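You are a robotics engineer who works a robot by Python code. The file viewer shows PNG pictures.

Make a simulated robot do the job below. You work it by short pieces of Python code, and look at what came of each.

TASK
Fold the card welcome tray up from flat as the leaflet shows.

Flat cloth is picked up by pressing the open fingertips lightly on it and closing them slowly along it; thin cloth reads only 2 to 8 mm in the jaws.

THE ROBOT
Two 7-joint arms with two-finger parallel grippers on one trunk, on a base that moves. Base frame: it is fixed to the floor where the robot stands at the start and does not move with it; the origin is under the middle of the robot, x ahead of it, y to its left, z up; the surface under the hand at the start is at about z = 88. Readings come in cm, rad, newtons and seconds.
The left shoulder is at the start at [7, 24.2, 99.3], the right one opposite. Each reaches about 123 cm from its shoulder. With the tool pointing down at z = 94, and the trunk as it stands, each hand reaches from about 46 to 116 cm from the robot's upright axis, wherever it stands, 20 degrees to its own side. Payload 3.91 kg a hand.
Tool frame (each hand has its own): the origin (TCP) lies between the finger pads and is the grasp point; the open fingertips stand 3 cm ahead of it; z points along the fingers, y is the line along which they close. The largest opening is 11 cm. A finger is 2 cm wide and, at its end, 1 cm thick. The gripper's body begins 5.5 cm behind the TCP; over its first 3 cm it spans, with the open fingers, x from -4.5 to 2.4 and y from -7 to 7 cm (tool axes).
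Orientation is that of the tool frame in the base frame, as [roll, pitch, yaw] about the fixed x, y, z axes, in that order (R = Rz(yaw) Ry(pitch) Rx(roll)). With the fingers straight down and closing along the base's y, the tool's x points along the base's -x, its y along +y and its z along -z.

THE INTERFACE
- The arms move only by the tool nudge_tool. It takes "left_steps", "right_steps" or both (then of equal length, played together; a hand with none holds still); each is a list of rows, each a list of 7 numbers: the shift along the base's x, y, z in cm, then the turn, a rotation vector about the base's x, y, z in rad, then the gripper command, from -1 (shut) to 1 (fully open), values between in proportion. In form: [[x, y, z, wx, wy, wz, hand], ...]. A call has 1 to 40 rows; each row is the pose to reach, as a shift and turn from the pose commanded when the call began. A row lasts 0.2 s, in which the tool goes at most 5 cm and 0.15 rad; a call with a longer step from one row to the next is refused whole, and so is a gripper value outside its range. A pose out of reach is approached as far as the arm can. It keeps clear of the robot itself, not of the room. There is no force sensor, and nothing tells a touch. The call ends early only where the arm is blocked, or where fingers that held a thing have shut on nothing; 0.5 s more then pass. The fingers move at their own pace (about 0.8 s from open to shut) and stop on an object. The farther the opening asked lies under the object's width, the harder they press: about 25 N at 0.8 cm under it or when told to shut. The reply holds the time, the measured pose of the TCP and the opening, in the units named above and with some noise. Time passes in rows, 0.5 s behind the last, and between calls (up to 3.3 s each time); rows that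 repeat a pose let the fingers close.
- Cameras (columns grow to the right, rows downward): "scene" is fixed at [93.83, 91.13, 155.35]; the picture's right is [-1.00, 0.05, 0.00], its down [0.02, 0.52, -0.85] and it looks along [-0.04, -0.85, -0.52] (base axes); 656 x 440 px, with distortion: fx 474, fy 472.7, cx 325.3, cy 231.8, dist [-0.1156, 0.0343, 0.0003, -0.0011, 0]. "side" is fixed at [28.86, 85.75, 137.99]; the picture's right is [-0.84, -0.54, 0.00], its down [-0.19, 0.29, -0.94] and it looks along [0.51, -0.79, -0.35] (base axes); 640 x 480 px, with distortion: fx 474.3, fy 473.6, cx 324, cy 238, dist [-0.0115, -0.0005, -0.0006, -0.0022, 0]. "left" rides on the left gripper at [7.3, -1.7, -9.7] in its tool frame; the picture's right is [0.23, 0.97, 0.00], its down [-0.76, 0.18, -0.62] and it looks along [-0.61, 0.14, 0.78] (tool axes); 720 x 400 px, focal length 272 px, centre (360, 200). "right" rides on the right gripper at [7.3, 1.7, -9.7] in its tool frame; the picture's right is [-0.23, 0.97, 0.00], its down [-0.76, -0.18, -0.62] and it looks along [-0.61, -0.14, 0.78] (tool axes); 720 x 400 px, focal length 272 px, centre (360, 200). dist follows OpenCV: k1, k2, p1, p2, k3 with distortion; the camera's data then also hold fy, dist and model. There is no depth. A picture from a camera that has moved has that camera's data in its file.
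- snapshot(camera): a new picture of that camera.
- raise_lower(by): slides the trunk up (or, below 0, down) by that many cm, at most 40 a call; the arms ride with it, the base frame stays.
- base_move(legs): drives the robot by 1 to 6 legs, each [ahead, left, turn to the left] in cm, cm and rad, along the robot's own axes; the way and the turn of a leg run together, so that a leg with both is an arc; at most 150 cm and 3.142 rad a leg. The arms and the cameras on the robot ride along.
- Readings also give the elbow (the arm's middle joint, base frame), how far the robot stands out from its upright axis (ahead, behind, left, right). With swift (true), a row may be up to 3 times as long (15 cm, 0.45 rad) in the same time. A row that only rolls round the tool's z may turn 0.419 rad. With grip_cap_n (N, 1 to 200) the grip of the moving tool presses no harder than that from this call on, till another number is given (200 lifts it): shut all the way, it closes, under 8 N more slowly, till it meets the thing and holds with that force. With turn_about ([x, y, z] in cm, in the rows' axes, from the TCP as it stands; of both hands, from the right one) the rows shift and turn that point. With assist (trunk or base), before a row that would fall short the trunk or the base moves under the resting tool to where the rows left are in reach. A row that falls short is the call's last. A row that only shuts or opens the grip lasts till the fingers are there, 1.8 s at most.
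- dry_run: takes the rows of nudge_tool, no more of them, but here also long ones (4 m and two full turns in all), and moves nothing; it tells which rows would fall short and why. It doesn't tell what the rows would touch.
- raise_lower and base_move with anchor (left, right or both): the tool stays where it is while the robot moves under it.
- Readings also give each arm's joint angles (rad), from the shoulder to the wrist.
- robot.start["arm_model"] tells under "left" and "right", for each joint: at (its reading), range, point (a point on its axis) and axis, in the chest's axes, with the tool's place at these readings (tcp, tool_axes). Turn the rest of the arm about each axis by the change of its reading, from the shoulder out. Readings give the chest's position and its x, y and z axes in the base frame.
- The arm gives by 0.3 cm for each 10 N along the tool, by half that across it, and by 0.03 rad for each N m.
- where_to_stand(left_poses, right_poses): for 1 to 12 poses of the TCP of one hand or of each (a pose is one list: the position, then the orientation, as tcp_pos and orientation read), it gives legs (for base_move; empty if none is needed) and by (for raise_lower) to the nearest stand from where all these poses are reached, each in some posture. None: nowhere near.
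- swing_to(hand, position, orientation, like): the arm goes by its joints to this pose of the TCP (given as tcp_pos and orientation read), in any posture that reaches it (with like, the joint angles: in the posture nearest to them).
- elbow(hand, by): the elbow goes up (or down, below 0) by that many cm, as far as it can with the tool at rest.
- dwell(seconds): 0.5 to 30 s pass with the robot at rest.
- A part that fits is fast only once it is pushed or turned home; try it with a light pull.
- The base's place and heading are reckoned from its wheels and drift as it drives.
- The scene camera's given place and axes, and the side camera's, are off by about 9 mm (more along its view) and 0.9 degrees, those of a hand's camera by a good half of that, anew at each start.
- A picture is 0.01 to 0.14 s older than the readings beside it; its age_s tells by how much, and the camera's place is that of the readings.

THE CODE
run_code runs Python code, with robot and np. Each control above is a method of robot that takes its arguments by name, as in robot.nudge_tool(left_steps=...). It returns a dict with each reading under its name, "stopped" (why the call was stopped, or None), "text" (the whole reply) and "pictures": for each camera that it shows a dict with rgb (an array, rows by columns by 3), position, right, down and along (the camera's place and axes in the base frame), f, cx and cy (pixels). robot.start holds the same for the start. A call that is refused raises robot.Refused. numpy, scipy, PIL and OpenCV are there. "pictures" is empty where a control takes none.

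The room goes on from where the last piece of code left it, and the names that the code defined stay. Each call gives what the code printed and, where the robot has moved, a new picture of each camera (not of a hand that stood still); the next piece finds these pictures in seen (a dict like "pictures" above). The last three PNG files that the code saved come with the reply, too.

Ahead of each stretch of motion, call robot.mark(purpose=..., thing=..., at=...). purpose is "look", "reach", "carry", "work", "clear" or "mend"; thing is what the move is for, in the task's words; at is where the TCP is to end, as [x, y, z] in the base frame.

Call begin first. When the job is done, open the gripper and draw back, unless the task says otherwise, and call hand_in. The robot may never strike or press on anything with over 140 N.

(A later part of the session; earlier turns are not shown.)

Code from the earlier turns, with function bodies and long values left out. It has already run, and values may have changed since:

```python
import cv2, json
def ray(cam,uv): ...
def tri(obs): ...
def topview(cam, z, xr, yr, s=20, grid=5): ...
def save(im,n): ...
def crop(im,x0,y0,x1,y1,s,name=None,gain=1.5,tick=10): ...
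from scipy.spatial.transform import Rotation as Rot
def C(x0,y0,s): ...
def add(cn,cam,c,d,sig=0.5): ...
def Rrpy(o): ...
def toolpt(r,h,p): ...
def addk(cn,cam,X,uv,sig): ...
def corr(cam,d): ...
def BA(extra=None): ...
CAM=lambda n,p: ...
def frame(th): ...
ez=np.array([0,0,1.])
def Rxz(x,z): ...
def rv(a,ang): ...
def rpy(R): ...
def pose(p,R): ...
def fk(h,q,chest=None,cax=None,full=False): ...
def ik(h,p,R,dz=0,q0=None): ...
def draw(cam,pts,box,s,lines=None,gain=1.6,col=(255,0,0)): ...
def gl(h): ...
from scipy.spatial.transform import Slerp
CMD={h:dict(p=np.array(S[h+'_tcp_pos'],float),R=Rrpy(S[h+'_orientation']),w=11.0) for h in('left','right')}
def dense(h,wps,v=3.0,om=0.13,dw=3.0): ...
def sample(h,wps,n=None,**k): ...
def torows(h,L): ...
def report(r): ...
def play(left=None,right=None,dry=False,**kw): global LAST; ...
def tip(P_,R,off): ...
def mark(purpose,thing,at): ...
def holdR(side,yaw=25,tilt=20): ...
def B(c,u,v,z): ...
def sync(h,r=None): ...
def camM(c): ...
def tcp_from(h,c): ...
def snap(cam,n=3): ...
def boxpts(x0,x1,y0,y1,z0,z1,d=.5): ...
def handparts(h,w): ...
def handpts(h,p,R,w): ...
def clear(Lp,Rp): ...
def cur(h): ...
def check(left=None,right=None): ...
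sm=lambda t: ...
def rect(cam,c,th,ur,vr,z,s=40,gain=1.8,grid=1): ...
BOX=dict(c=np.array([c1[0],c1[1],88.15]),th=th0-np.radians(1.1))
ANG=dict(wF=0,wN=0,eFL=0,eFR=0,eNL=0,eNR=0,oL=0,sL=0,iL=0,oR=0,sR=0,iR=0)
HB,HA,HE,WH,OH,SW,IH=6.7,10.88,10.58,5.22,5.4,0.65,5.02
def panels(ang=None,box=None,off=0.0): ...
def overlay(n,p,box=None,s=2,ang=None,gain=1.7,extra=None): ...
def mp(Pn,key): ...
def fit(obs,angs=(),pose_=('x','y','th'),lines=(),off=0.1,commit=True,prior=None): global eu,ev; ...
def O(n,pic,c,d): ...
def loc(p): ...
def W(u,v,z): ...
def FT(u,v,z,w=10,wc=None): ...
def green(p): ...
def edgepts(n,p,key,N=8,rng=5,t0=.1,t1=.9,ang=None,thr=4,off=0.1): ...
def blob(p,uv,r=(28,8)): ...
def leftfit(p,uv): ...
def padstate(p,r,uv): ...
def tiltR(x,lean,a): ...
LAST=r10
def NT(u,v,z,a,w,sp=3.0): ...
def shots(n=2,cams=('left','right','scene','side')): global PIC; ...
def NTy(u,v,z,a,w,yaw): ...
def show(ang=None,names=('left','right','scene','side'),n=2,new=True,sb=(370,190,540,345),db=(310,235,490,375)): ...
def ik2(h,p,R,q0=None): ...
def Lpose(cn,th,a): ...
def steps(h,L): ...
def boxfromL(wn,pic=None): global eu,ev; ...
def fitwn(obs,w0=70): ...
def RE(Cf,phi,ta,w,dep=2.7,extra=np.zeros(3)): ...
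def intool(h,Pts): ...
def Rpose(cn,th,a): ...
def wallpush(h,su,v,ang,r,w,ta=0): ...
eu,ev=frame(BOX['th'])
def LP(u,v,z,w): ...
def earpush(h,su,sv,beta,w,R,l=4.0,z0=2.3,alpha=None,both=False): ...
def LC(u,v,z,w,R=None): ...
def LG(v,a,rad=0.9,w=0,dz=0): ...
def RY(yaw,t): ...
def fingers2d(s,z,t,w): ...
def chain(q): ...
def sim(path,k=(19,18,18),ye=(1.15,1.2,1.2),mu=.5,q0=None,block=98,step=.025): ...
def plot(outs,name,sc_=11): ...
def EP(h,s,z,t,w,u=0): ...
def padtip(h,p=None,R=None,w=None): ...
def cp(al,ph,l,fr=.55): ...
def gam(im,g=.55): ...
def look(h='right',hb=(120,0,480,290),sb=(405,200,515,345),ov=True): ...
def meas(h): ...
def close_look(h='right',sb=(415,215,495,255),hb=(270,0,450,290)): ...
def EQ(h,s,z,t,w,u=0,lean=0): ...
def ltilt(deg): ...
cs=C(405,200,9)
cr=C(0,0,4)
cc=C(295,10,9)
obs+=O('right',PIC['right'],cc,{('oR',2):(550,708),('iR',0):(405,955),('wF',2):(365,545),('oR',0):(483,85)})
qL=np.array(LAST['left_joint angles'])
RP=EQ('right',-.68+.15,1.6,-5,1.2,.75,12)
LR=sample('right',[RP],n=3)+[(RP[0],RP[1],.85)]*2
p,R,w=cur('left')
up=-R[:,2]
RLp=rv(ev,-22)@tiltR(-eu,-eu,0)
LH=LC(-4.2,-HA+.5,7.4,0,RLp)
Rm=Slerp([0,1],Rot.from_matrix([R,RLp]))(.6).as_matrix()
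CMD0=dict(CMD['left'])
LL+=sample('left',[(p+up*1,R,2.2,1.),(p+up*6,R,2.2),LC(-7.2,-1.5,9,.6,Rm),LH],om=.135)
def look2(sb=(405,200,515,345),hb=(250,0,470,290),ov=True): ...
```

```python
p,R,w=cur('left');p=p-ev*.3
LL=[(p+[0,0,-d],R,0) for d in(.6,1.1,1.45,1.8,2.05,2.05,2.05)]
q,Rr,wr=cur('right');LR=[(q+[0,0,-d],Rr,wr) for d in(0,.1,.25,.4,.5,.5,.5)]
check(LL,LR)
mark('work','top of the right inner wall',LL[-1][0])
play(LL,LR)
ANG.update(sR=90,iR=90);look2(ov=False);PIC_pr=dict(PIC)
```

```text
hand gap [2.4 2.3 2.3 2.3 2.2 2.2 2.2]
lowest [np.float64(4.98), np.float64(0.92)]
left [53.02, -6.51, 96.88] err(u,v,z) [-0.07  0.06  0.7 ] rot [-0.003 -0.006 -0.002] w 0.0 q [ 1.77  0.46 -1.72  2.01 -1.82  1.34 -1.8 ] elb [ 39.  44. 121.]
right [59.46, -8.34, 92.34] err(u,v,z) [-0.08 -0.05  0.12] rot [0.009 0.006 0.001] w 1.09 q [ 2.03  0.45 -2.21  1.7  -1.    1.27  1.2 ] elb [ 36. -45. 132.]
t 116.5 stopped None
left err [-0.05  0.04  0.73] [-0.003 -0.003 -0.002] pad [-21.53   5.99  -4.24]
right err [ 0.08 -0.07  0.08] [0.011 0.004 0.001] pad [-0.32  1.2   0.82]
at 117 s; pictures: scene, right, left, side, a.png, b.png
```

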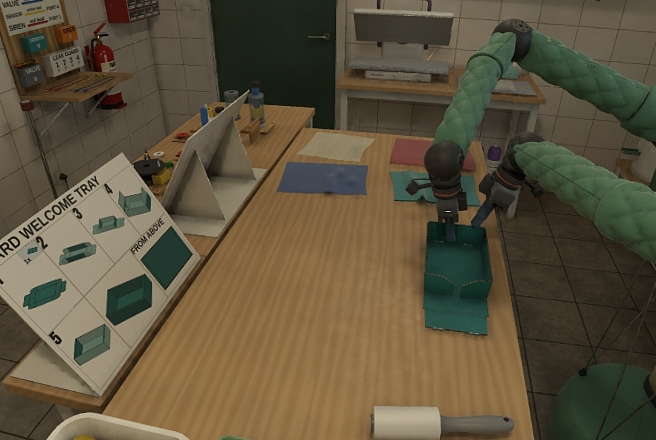

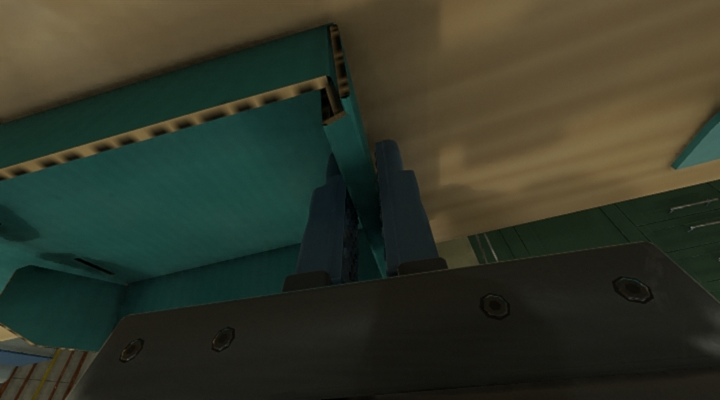

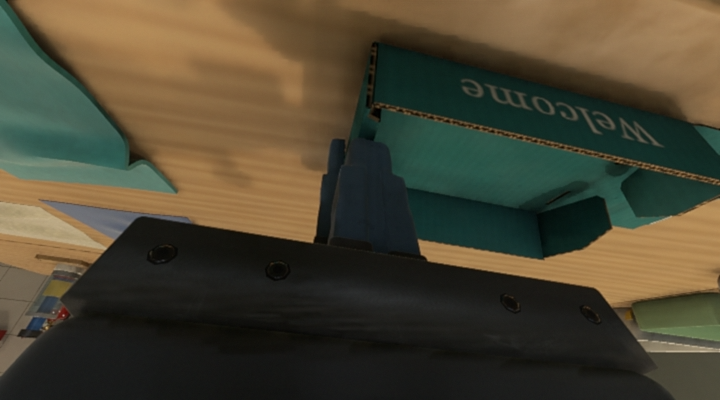

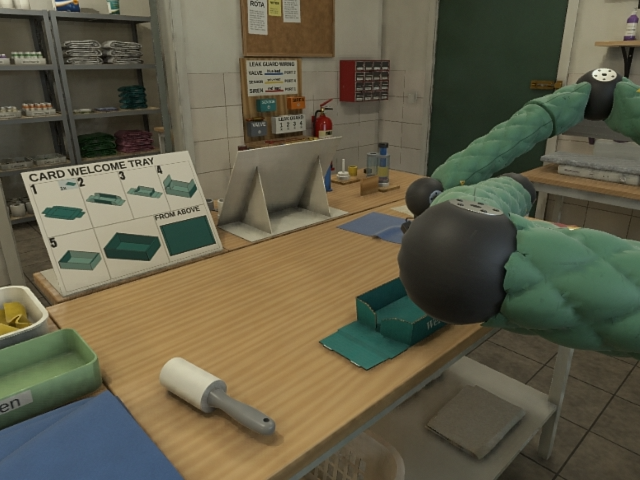

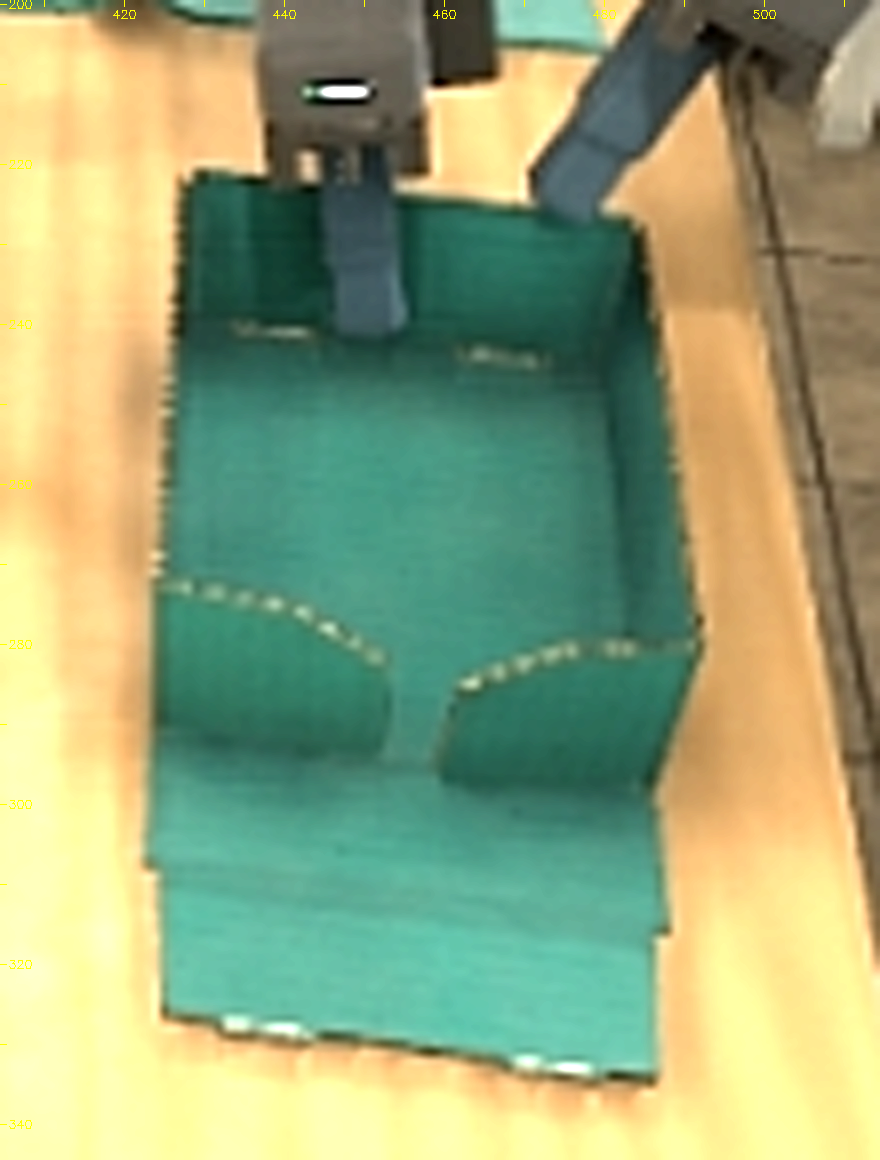

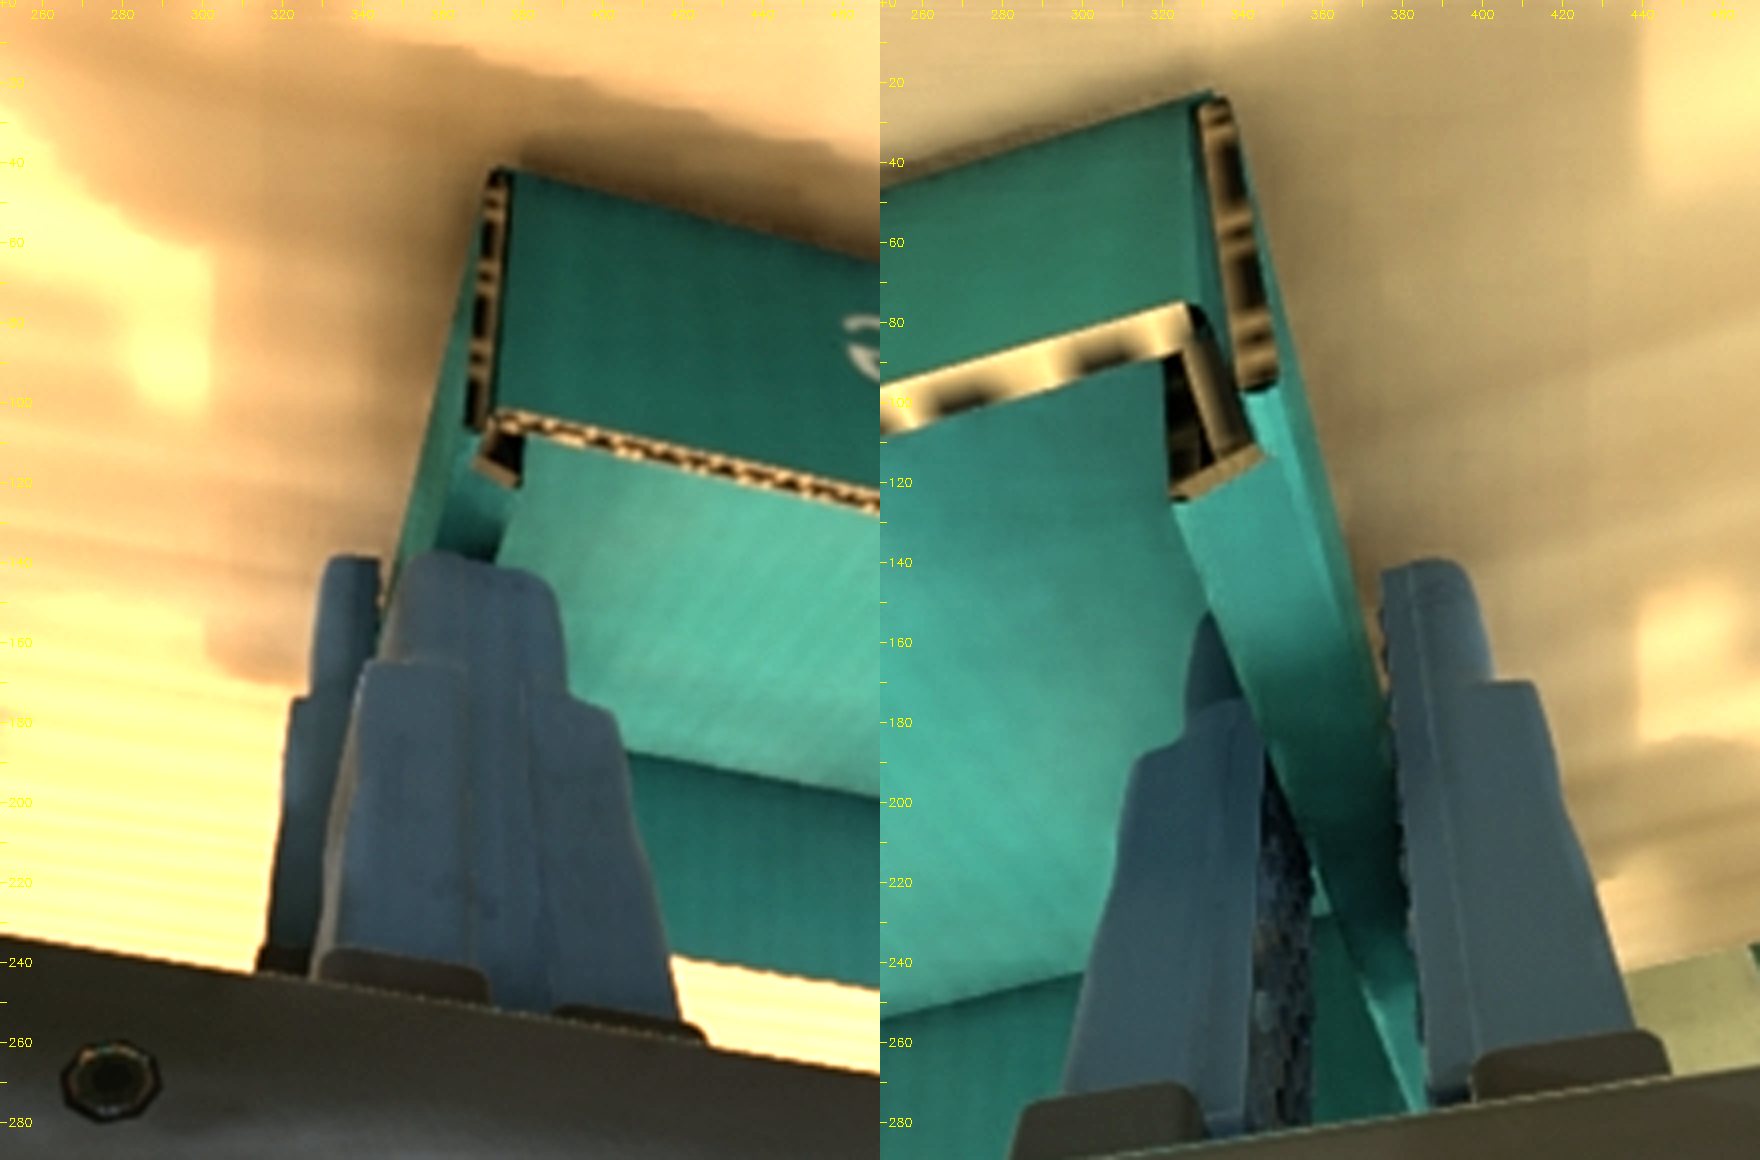

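```python
def onu(n,pic,uv,u):
    c=CAM(n,pic);d=ray(c,uv);o=c['position'];t=(u-loc(o)[0])/(d@eu);q=loc(o+t*d);return np.round([abs(q[1])-HA,q[2]-.1],3)
cR=C(250-220,0,4);cL=C(250,0,4)
print('strip far top',onu('right',PIC['right'],cR(1268,457),6.33),onu('right',PIC['right'],cR(1190,497),6.33),'low',onu('right',PIC['right'],cR(1252,445),6.33),onu('right',PIC['right'],cR(1172,485),6.33))
print('outer far top',onu('right',PIC['right'],cR(1240,393),6.8),onu('right',PIC['right'],cR(1280,385),6.8),'bot',onu('right',PIC['right'],cR(1200,102),6.8),onu('right',PIC['right'],cR(1230,96),6.8))
print('far wall top outer edge',onu('right',PIC['right'],cR(1188,301),7.1),onu('right',PIC['right'],cR(880,385),7.1))
print('strip near',onu('left',PIC['left'],cL(470,465),-6.33),onu('left',PIC['left'],cL(515,487),-6.33))
P_=snap('scene',16)
save(np.vstack([crop(P_['rgb'],425,232,485,252,20,gain=3),cv2.resize(np.clip(P_['rgb'][232:252,425:485]*3.,0,255).astype(np.uint8),None,fx=20,fy=20,interpolation=cv2.INTER_NEAREST)]),'a.png')
save(np.hstack([draw(CAM('right',PIC['right']),None,(305,15,375,135),9,[],gain=3),draw(CAM('left',PIC['left']),None,(340,25,410,145),9,[],gain=4)]),'b.png')
```

```text
strip far top [0.11 5.38] [-0.4   5.59] low [0.02 5.2 ] [-0.51  5.41]
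outer far top [0.05 5.4 ] [0.29 5.43] bot [0.09 0.61] [0.35 0.66]
far wall top outer edge [-0.14  4.76] [-2.11  4.77]
strip near [0.34 5.2 ] [-0.22  5.38]
at 117 s; pictures: a.png, b.png
```

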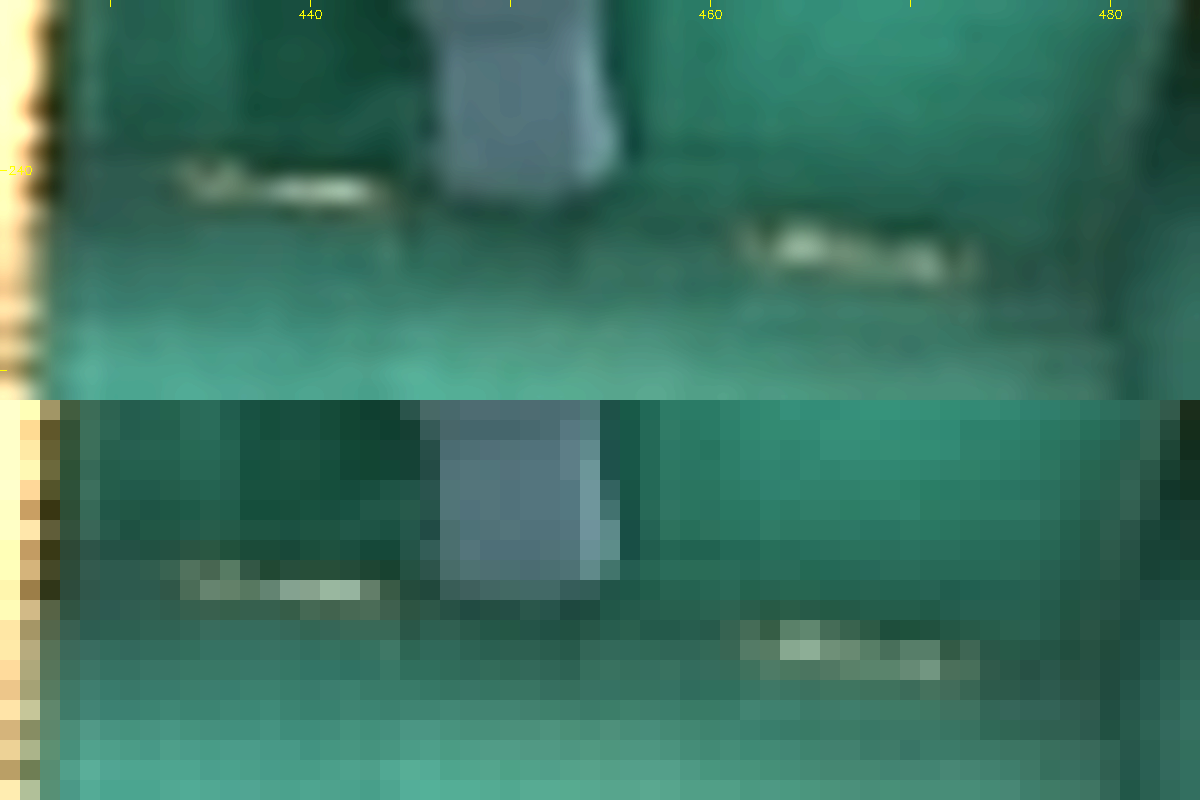

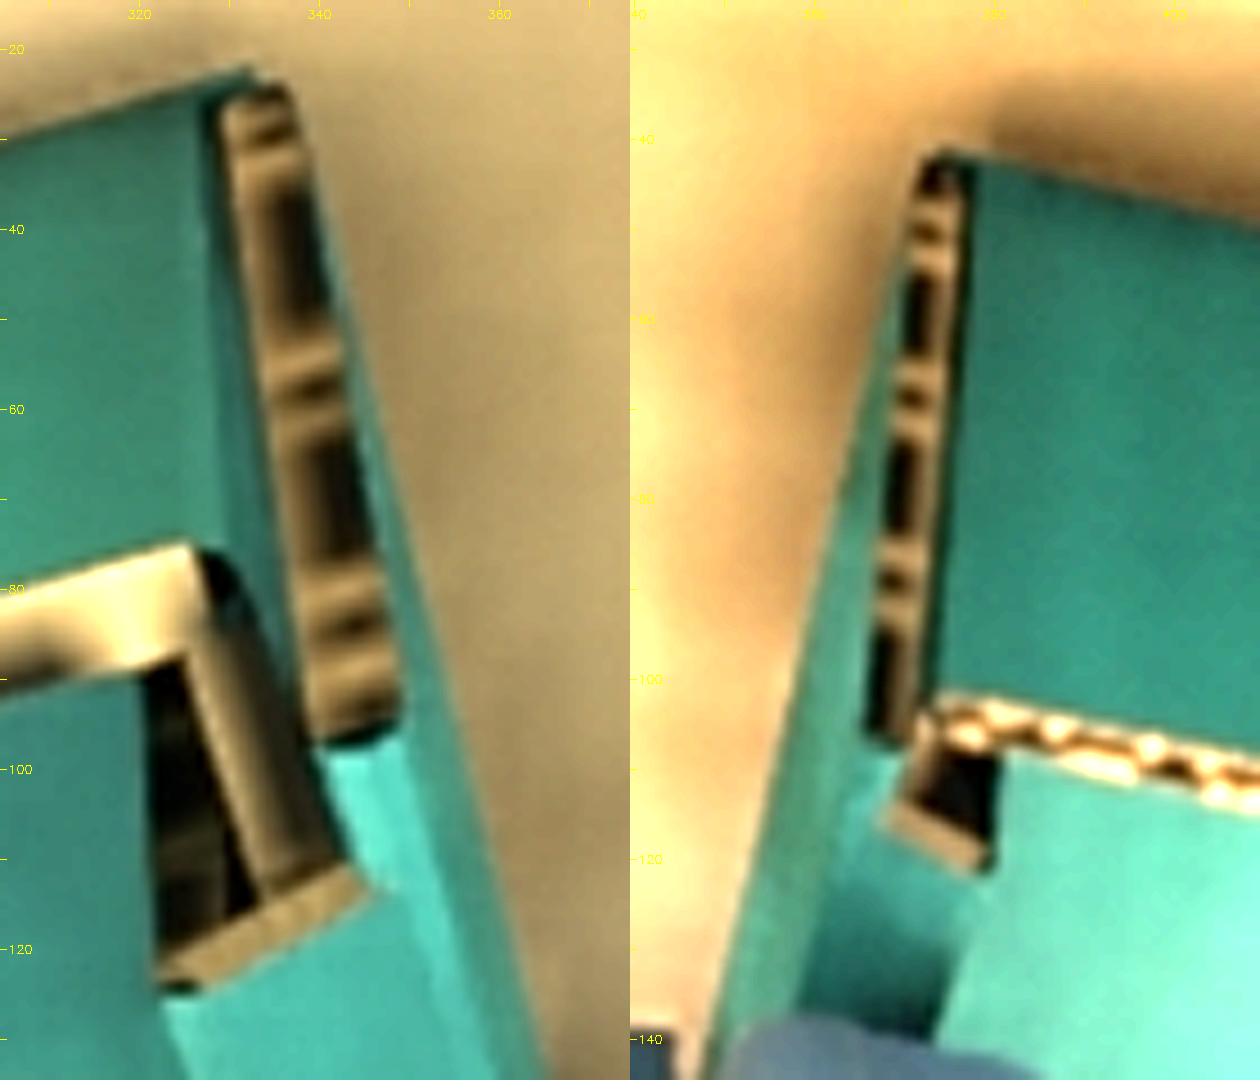

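```python
q,Rr,wr=cur('right')
mark('work','right inner wall',q)
play(None,[(q,Rr,1.45)]*2)
def look3():
    shots(2);shots(6);meas('left');meas('right');P_=snap('scene',12)
    save(np.vstack([crop(P_['rgb'],425,215,490,252,18,gain=3)]),'a.png')
    save(np.hstack([draw(CAM('right',PIC['right']),None,(305,15,375,135),9,[],gain=3),draw(CAM('left',PIC['left']),None,(340,25,410,145),9,[],gain=4)]),'b.png')
look3()
```

```text
left [53.03, -6.51, 96.83] err(u,v,z) [-0.06  0.06  0.65] rot [-0.004 -0.005 -0.005] w 0.0 q [ 1.77  0.46 -1.72  2.01 -1.82  1.34 -1.8 ] elb [ 39.  44. 121.]
right [59.49, -8.28, 92.17] err(u,v,z) [-0.07  0.02 -0.05] rot [0.003 0.005 0.001] w 1.42 q [ 2.03  0.45 -2.21  1.7  -1.    1.27  1.21] elb [ 36. -45. 132.]
t 117.7 stopped None
left err [-0.09  0.02  0.75] [-0.002 -0.    -0.002] pad [-21.55   6.    -4.29]
right err [ 0.07 -0.02 -0.08] [0.004 0.005 0.   ] pad [-0.65  1.02  0.8 ]
at 118 s; pictures: scene, right, side, a.png, b.png
```

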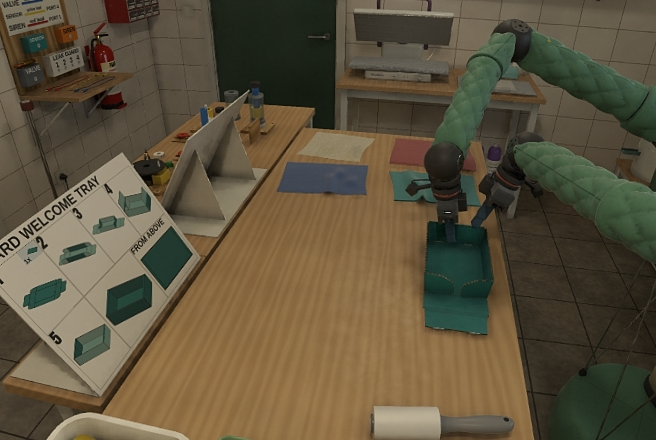

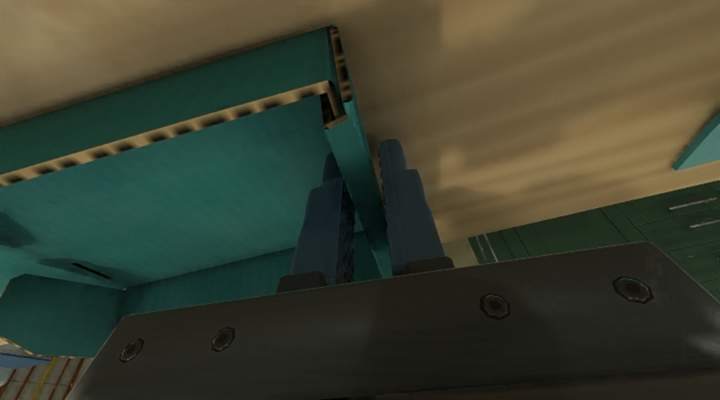

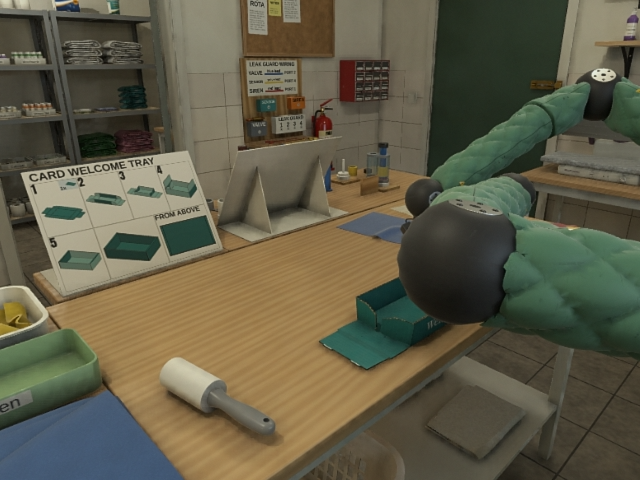

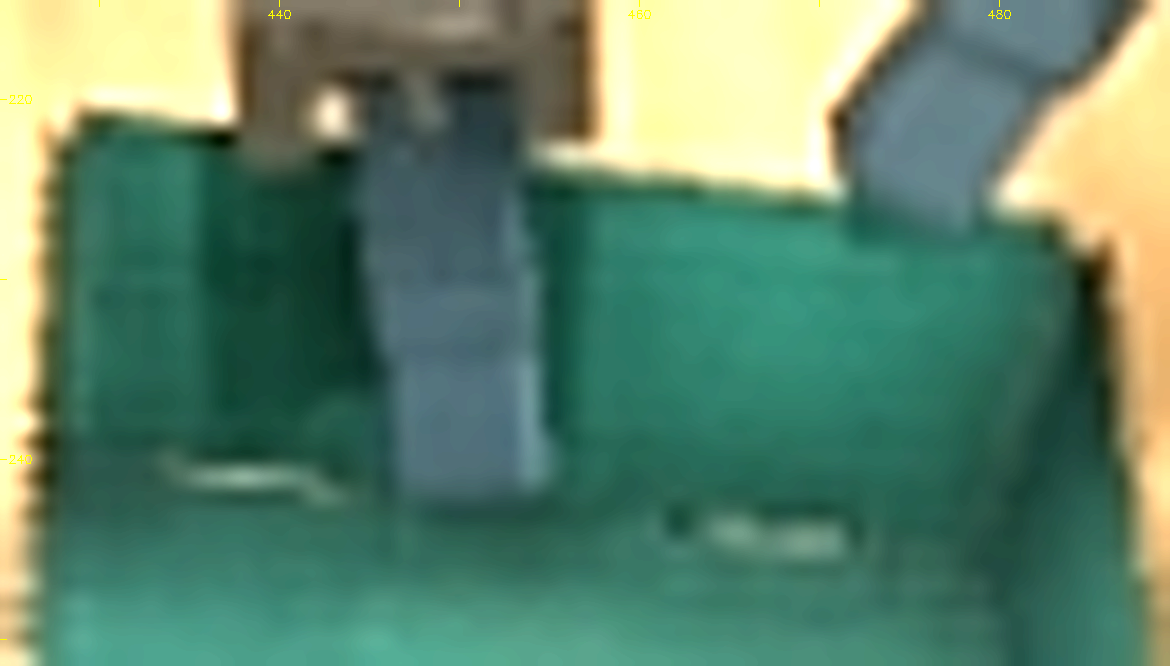

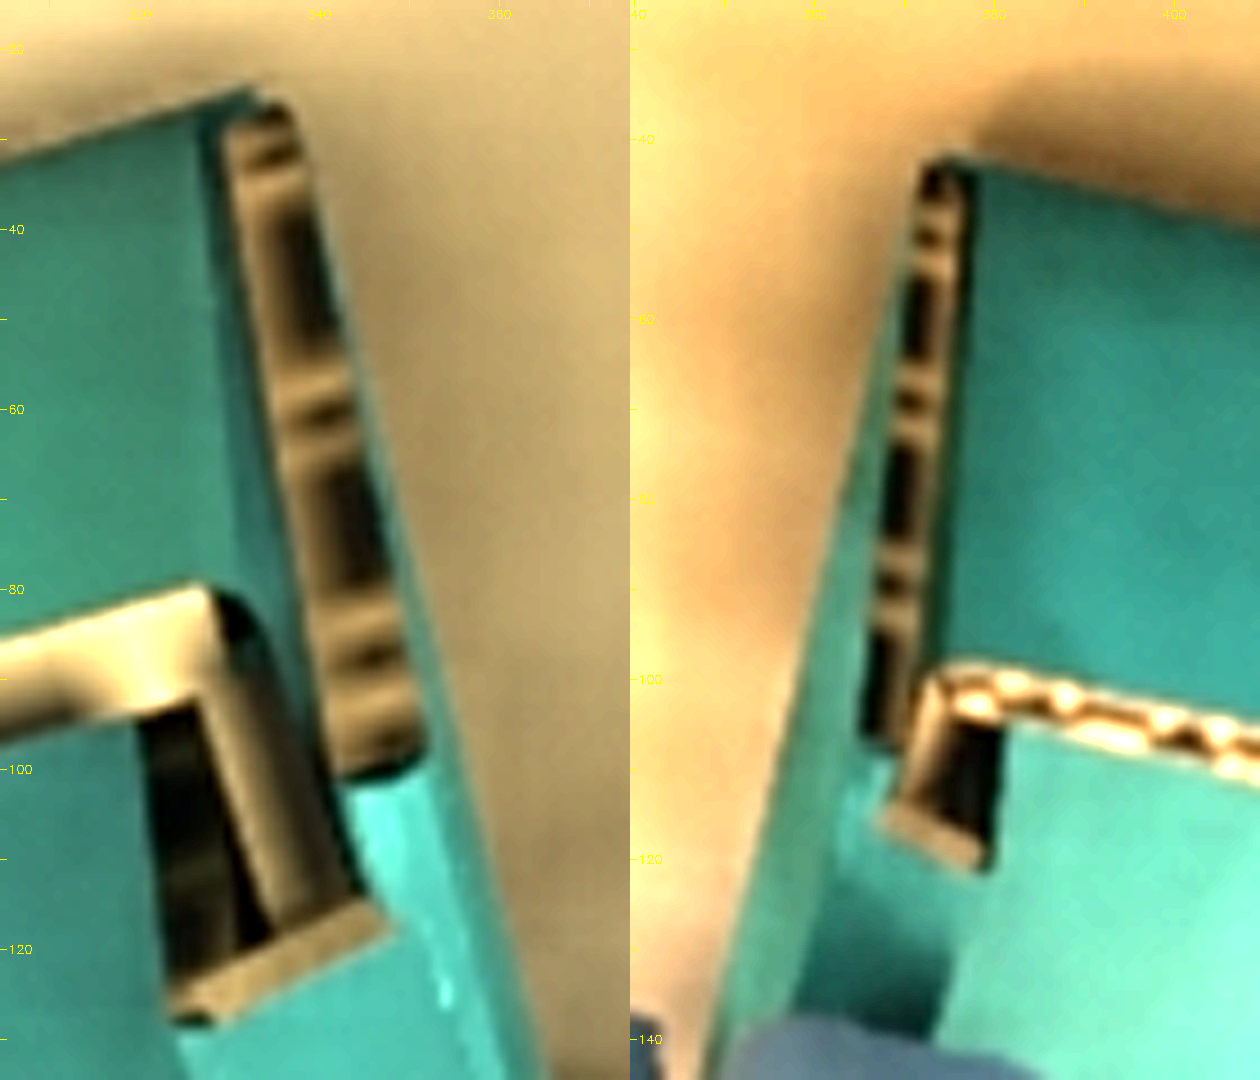

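```python
p,R,w=cur('left');q,Rr,wr=cur('right')
LL=[(p+[0,0,-d],R,0) for d in(.25,.5,.5,.5,.5,.5)]
LR=[(q,Rr,w_) for w_ in(1.45,1.45,1.45,1.1,1.1,1.1)]
mark('work','top of the right inner wall',LL[-1][0])
play(LL,LR);look3()
```

```text
left [52.98, -6.48, 96.82] err(u,v,z) [-0.12  0.08  1.14] rot [-0.004 -0.005 -0.002] w 0.0 q [ 1.77  0.46 -1.72  2.01 -1.83  1.34 -1.8 ] elb [ 39.  45. 121.]
right [59.45, -8.28, 92.16] err(u,v,z) [-0.11  0.01 -0.06] rot [0.003 0.011 0.002] w 1.22 q [ 2.02  0.45 -2.21  1.7  -1.    1.27  1.2 ] elb [ 36. -45. 132.]
t 120.2 stopped None
left err [-0.01  0.04  1.  ] [-0.003 -0.005 -0.002] pad [-21.53   5.76  -4.19]
right err [ 0.06 -0.16 -0.22] [ 0.001  0.008 -0.001] pad [-0.32  0.89  0.79]
at 120 s; pictures: scene, side, a.png, b.png
```

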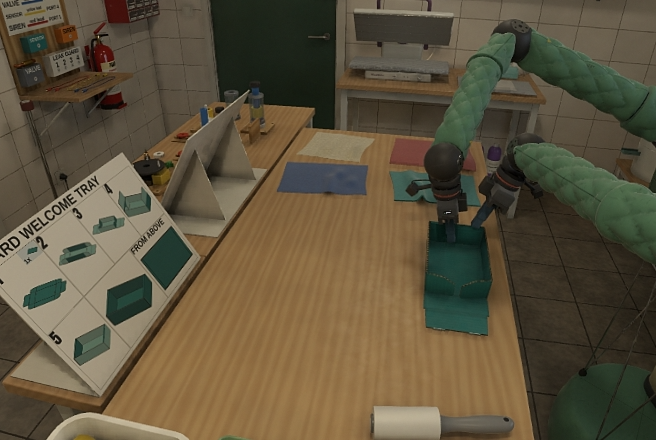

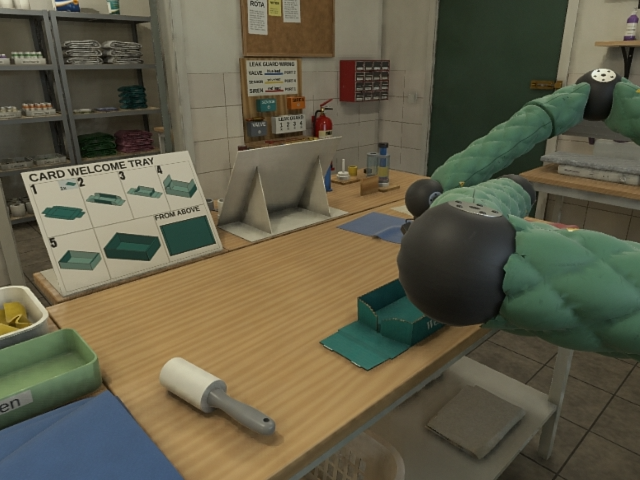

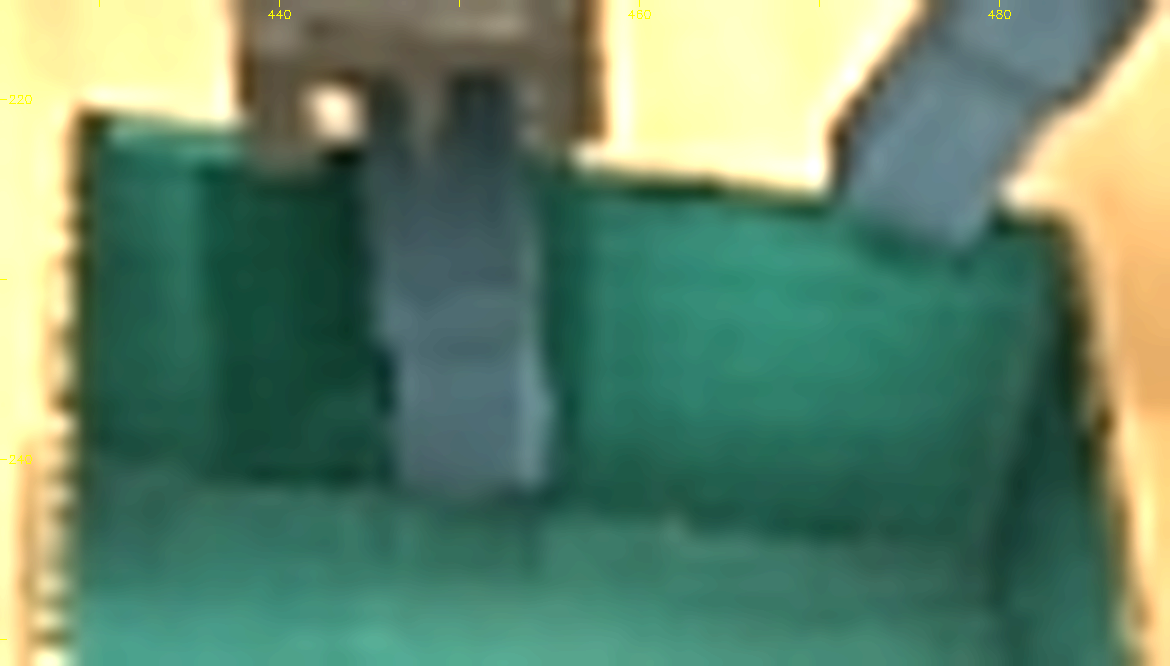

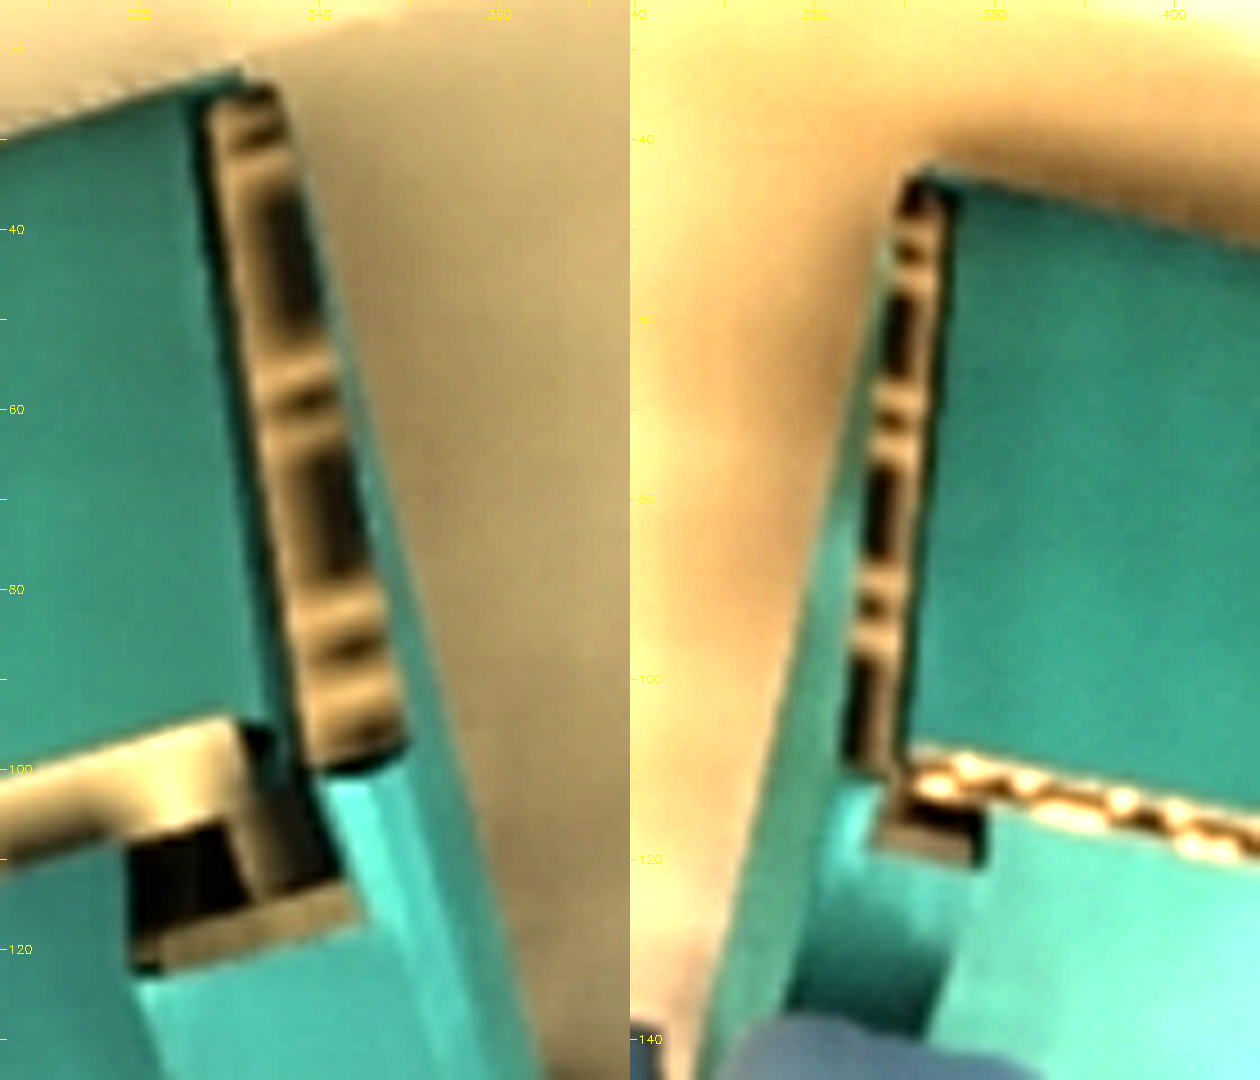

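```python
p,R,w=cur('left');q,Rr,wr=cur('right')
LL=[(p+[0,0,d],R,0) for d in(.7,1.6,2.8,3.8)]
RV=EQ('right',.2-.3-1.3+.1,1.5,0,2.6,.75,12)
LR=[(q,Rr,1.6)]+sample('right',[RV],n=3);LR=[LR[0]]+[(a,b,2.6) for a,b,c in LR[1:]]
check(LL,LR)
mark('clear','right inner wall',LL[-1][0])
play(LL,LR);ANG.update(wF=90,wN=90,oR=90,sR=90,iR=90);look2()
```

```text
hand gap [2.3 2.5 2.3 2. ]
lowest [np.float64(5.18), np.float64(0.89)]
left [53.04, -6.67, 99.39] err(u,v,z) [-0.01 -0.09 -0.09] rot [-0.005  0.002  0.   ] w 0.0 q [ 1.79  0.46 -1.69  2.01 -1.78  1.36 -1.82] elb [ 39.  45. 122.]
right [59.36, -8.61, 92.56] err(u,v,z) [-0.1  -0.14 -0.02] rot [0.001 0.01  0.005] w 2.6 q [ 2.02  0.5  -2.19  1.72 -0.99  1.22  1.2 ] elb [ 35. -47. 131.]
t 121.9 stopped None
left err [-0.06 -0.05 -0.06] [-0.004  0.003 -0.003] pad [-21.63   8.48  -4.27]
right err [-0.06 -0.07  0.1 ] [0.002 0.007 0.004] pad [-1.24  1.61  0.66]
at 122 s; pictures: scene, right, left, side, a.png, b.png
```

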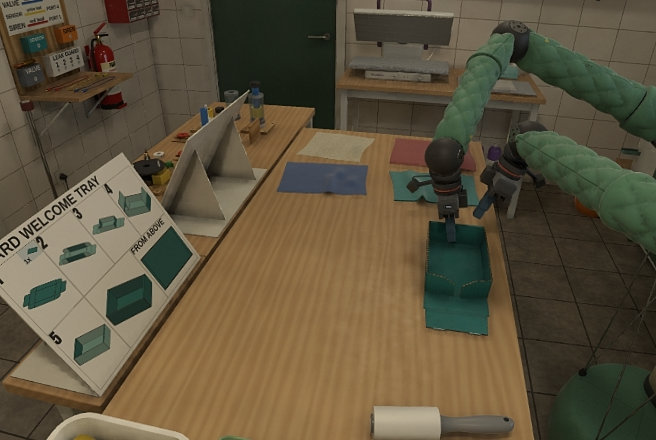

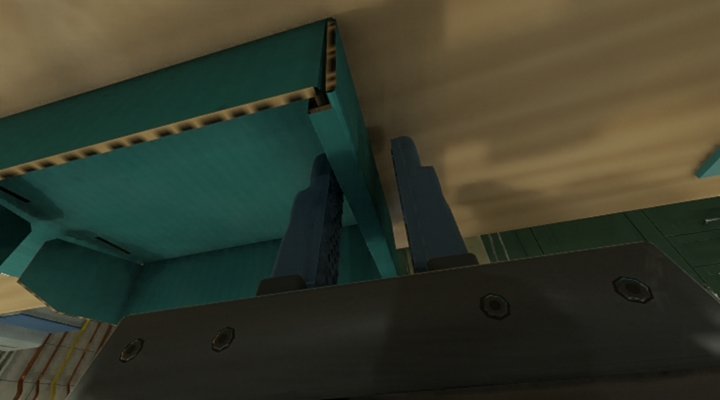

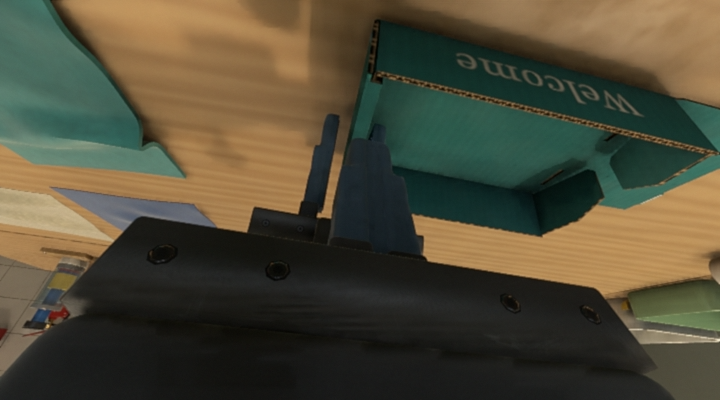

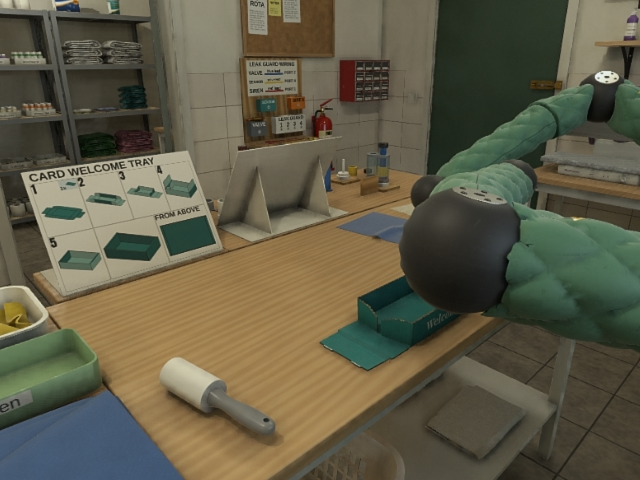

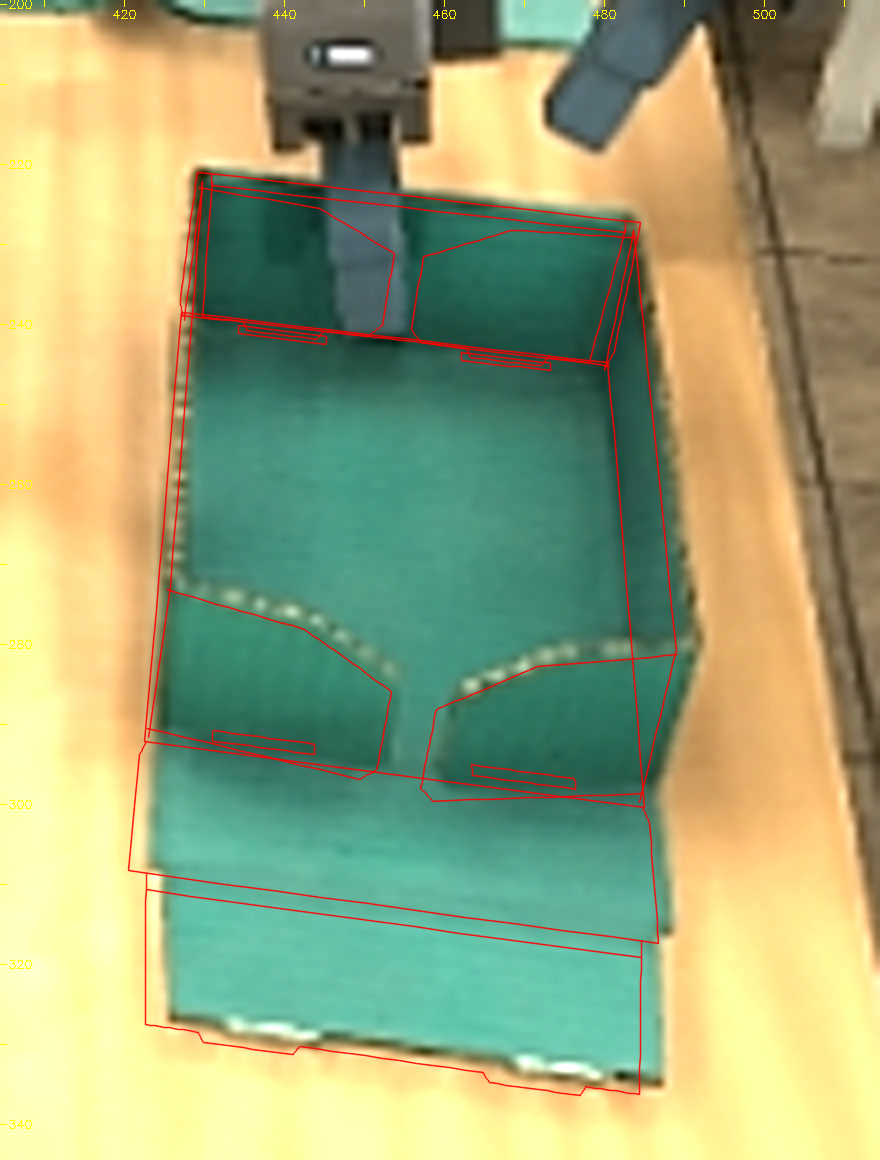

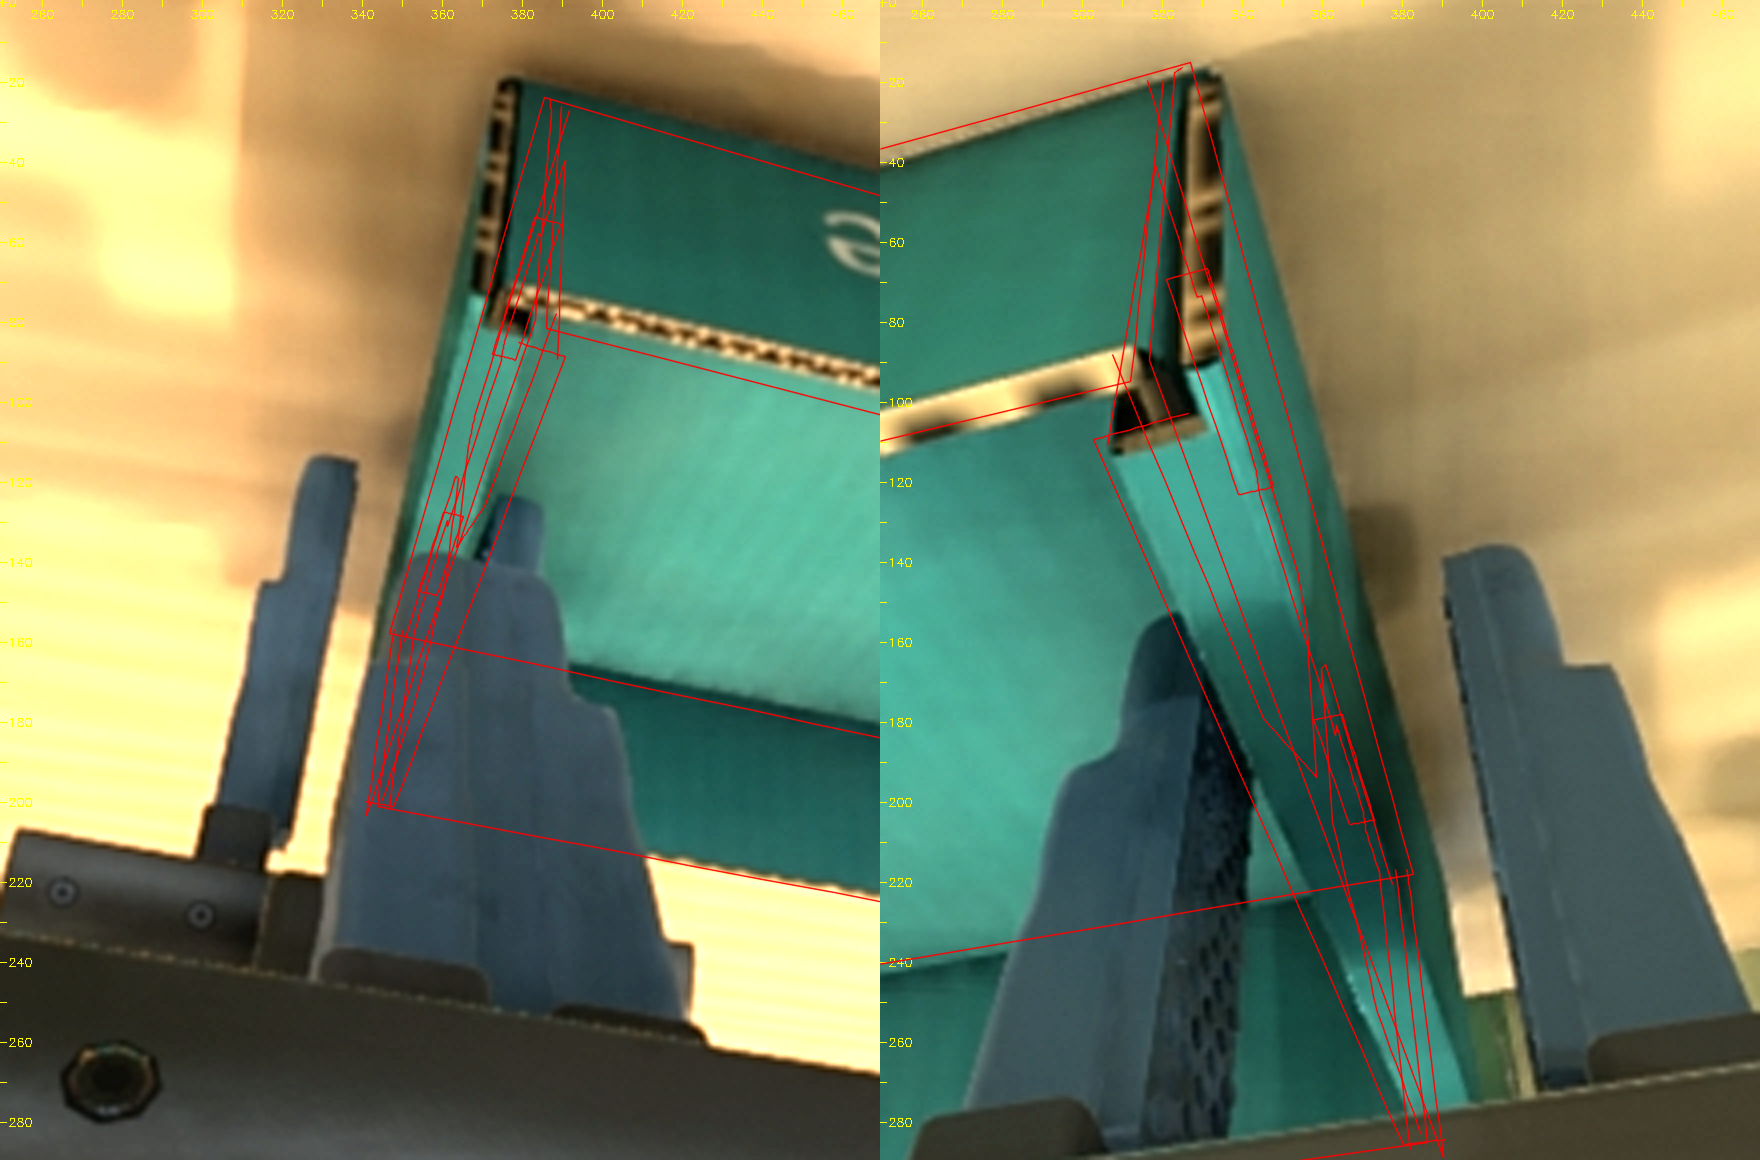

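```python
cs=C(405,200,8);cR=C(250-220,0,4);cL=C(250,0,4)
obs=O('scene',PIC['scene'],cs,{('iL',1):(169,1019),('iL',10):(663,1085),('oL',2):(150,868),('oL',3):(674,935),('oR',2):(194,170),('oR',3):(636,216)})
obs+=O('right',PIC['right'],cR,{('oR',2):(1202,367),('oR',1):(1207,80)})+O('left',PIC['left'],cL,{('oR',3):(482,292),('oR',4):(508,84)})
B0=dict(BOX)
fit(obs,('oR',),('x','y','th'),off=0)
meas('right')
save(overlay('scene',PIC['scene'],(405,200,515,345),8,gain=2.4),'a.png');save(np.vstack([overlay(h,PIC[h],(0,0,720,300),2,gain=2.2) for h in('left','right')]),'b.png');save(overlay('side',PIC['side'],(310,265,470,375),7,gain=2.2),'c.png')
```

```text
c [60.58  2.07 88.15] th -13.95 {'ru': np.float64(0.0), 'rv': np.float64(0.0)} {'oR': 90.7} res [ 0.4  0.7  0.2  0.3  0.   0.2  0.9  0.1  1.5 -0.6  1.5 -0.5  0.4 -0.2  1.9 -0.7  2.4  1.5  1.1  1.3]
right err [-0.07 -0.06  0.1 ] [0.002 0.006 0.004] pad [-1.61  1.61  0.8 ]
at 122 s; pictures: a.png, b.png, c.png
```

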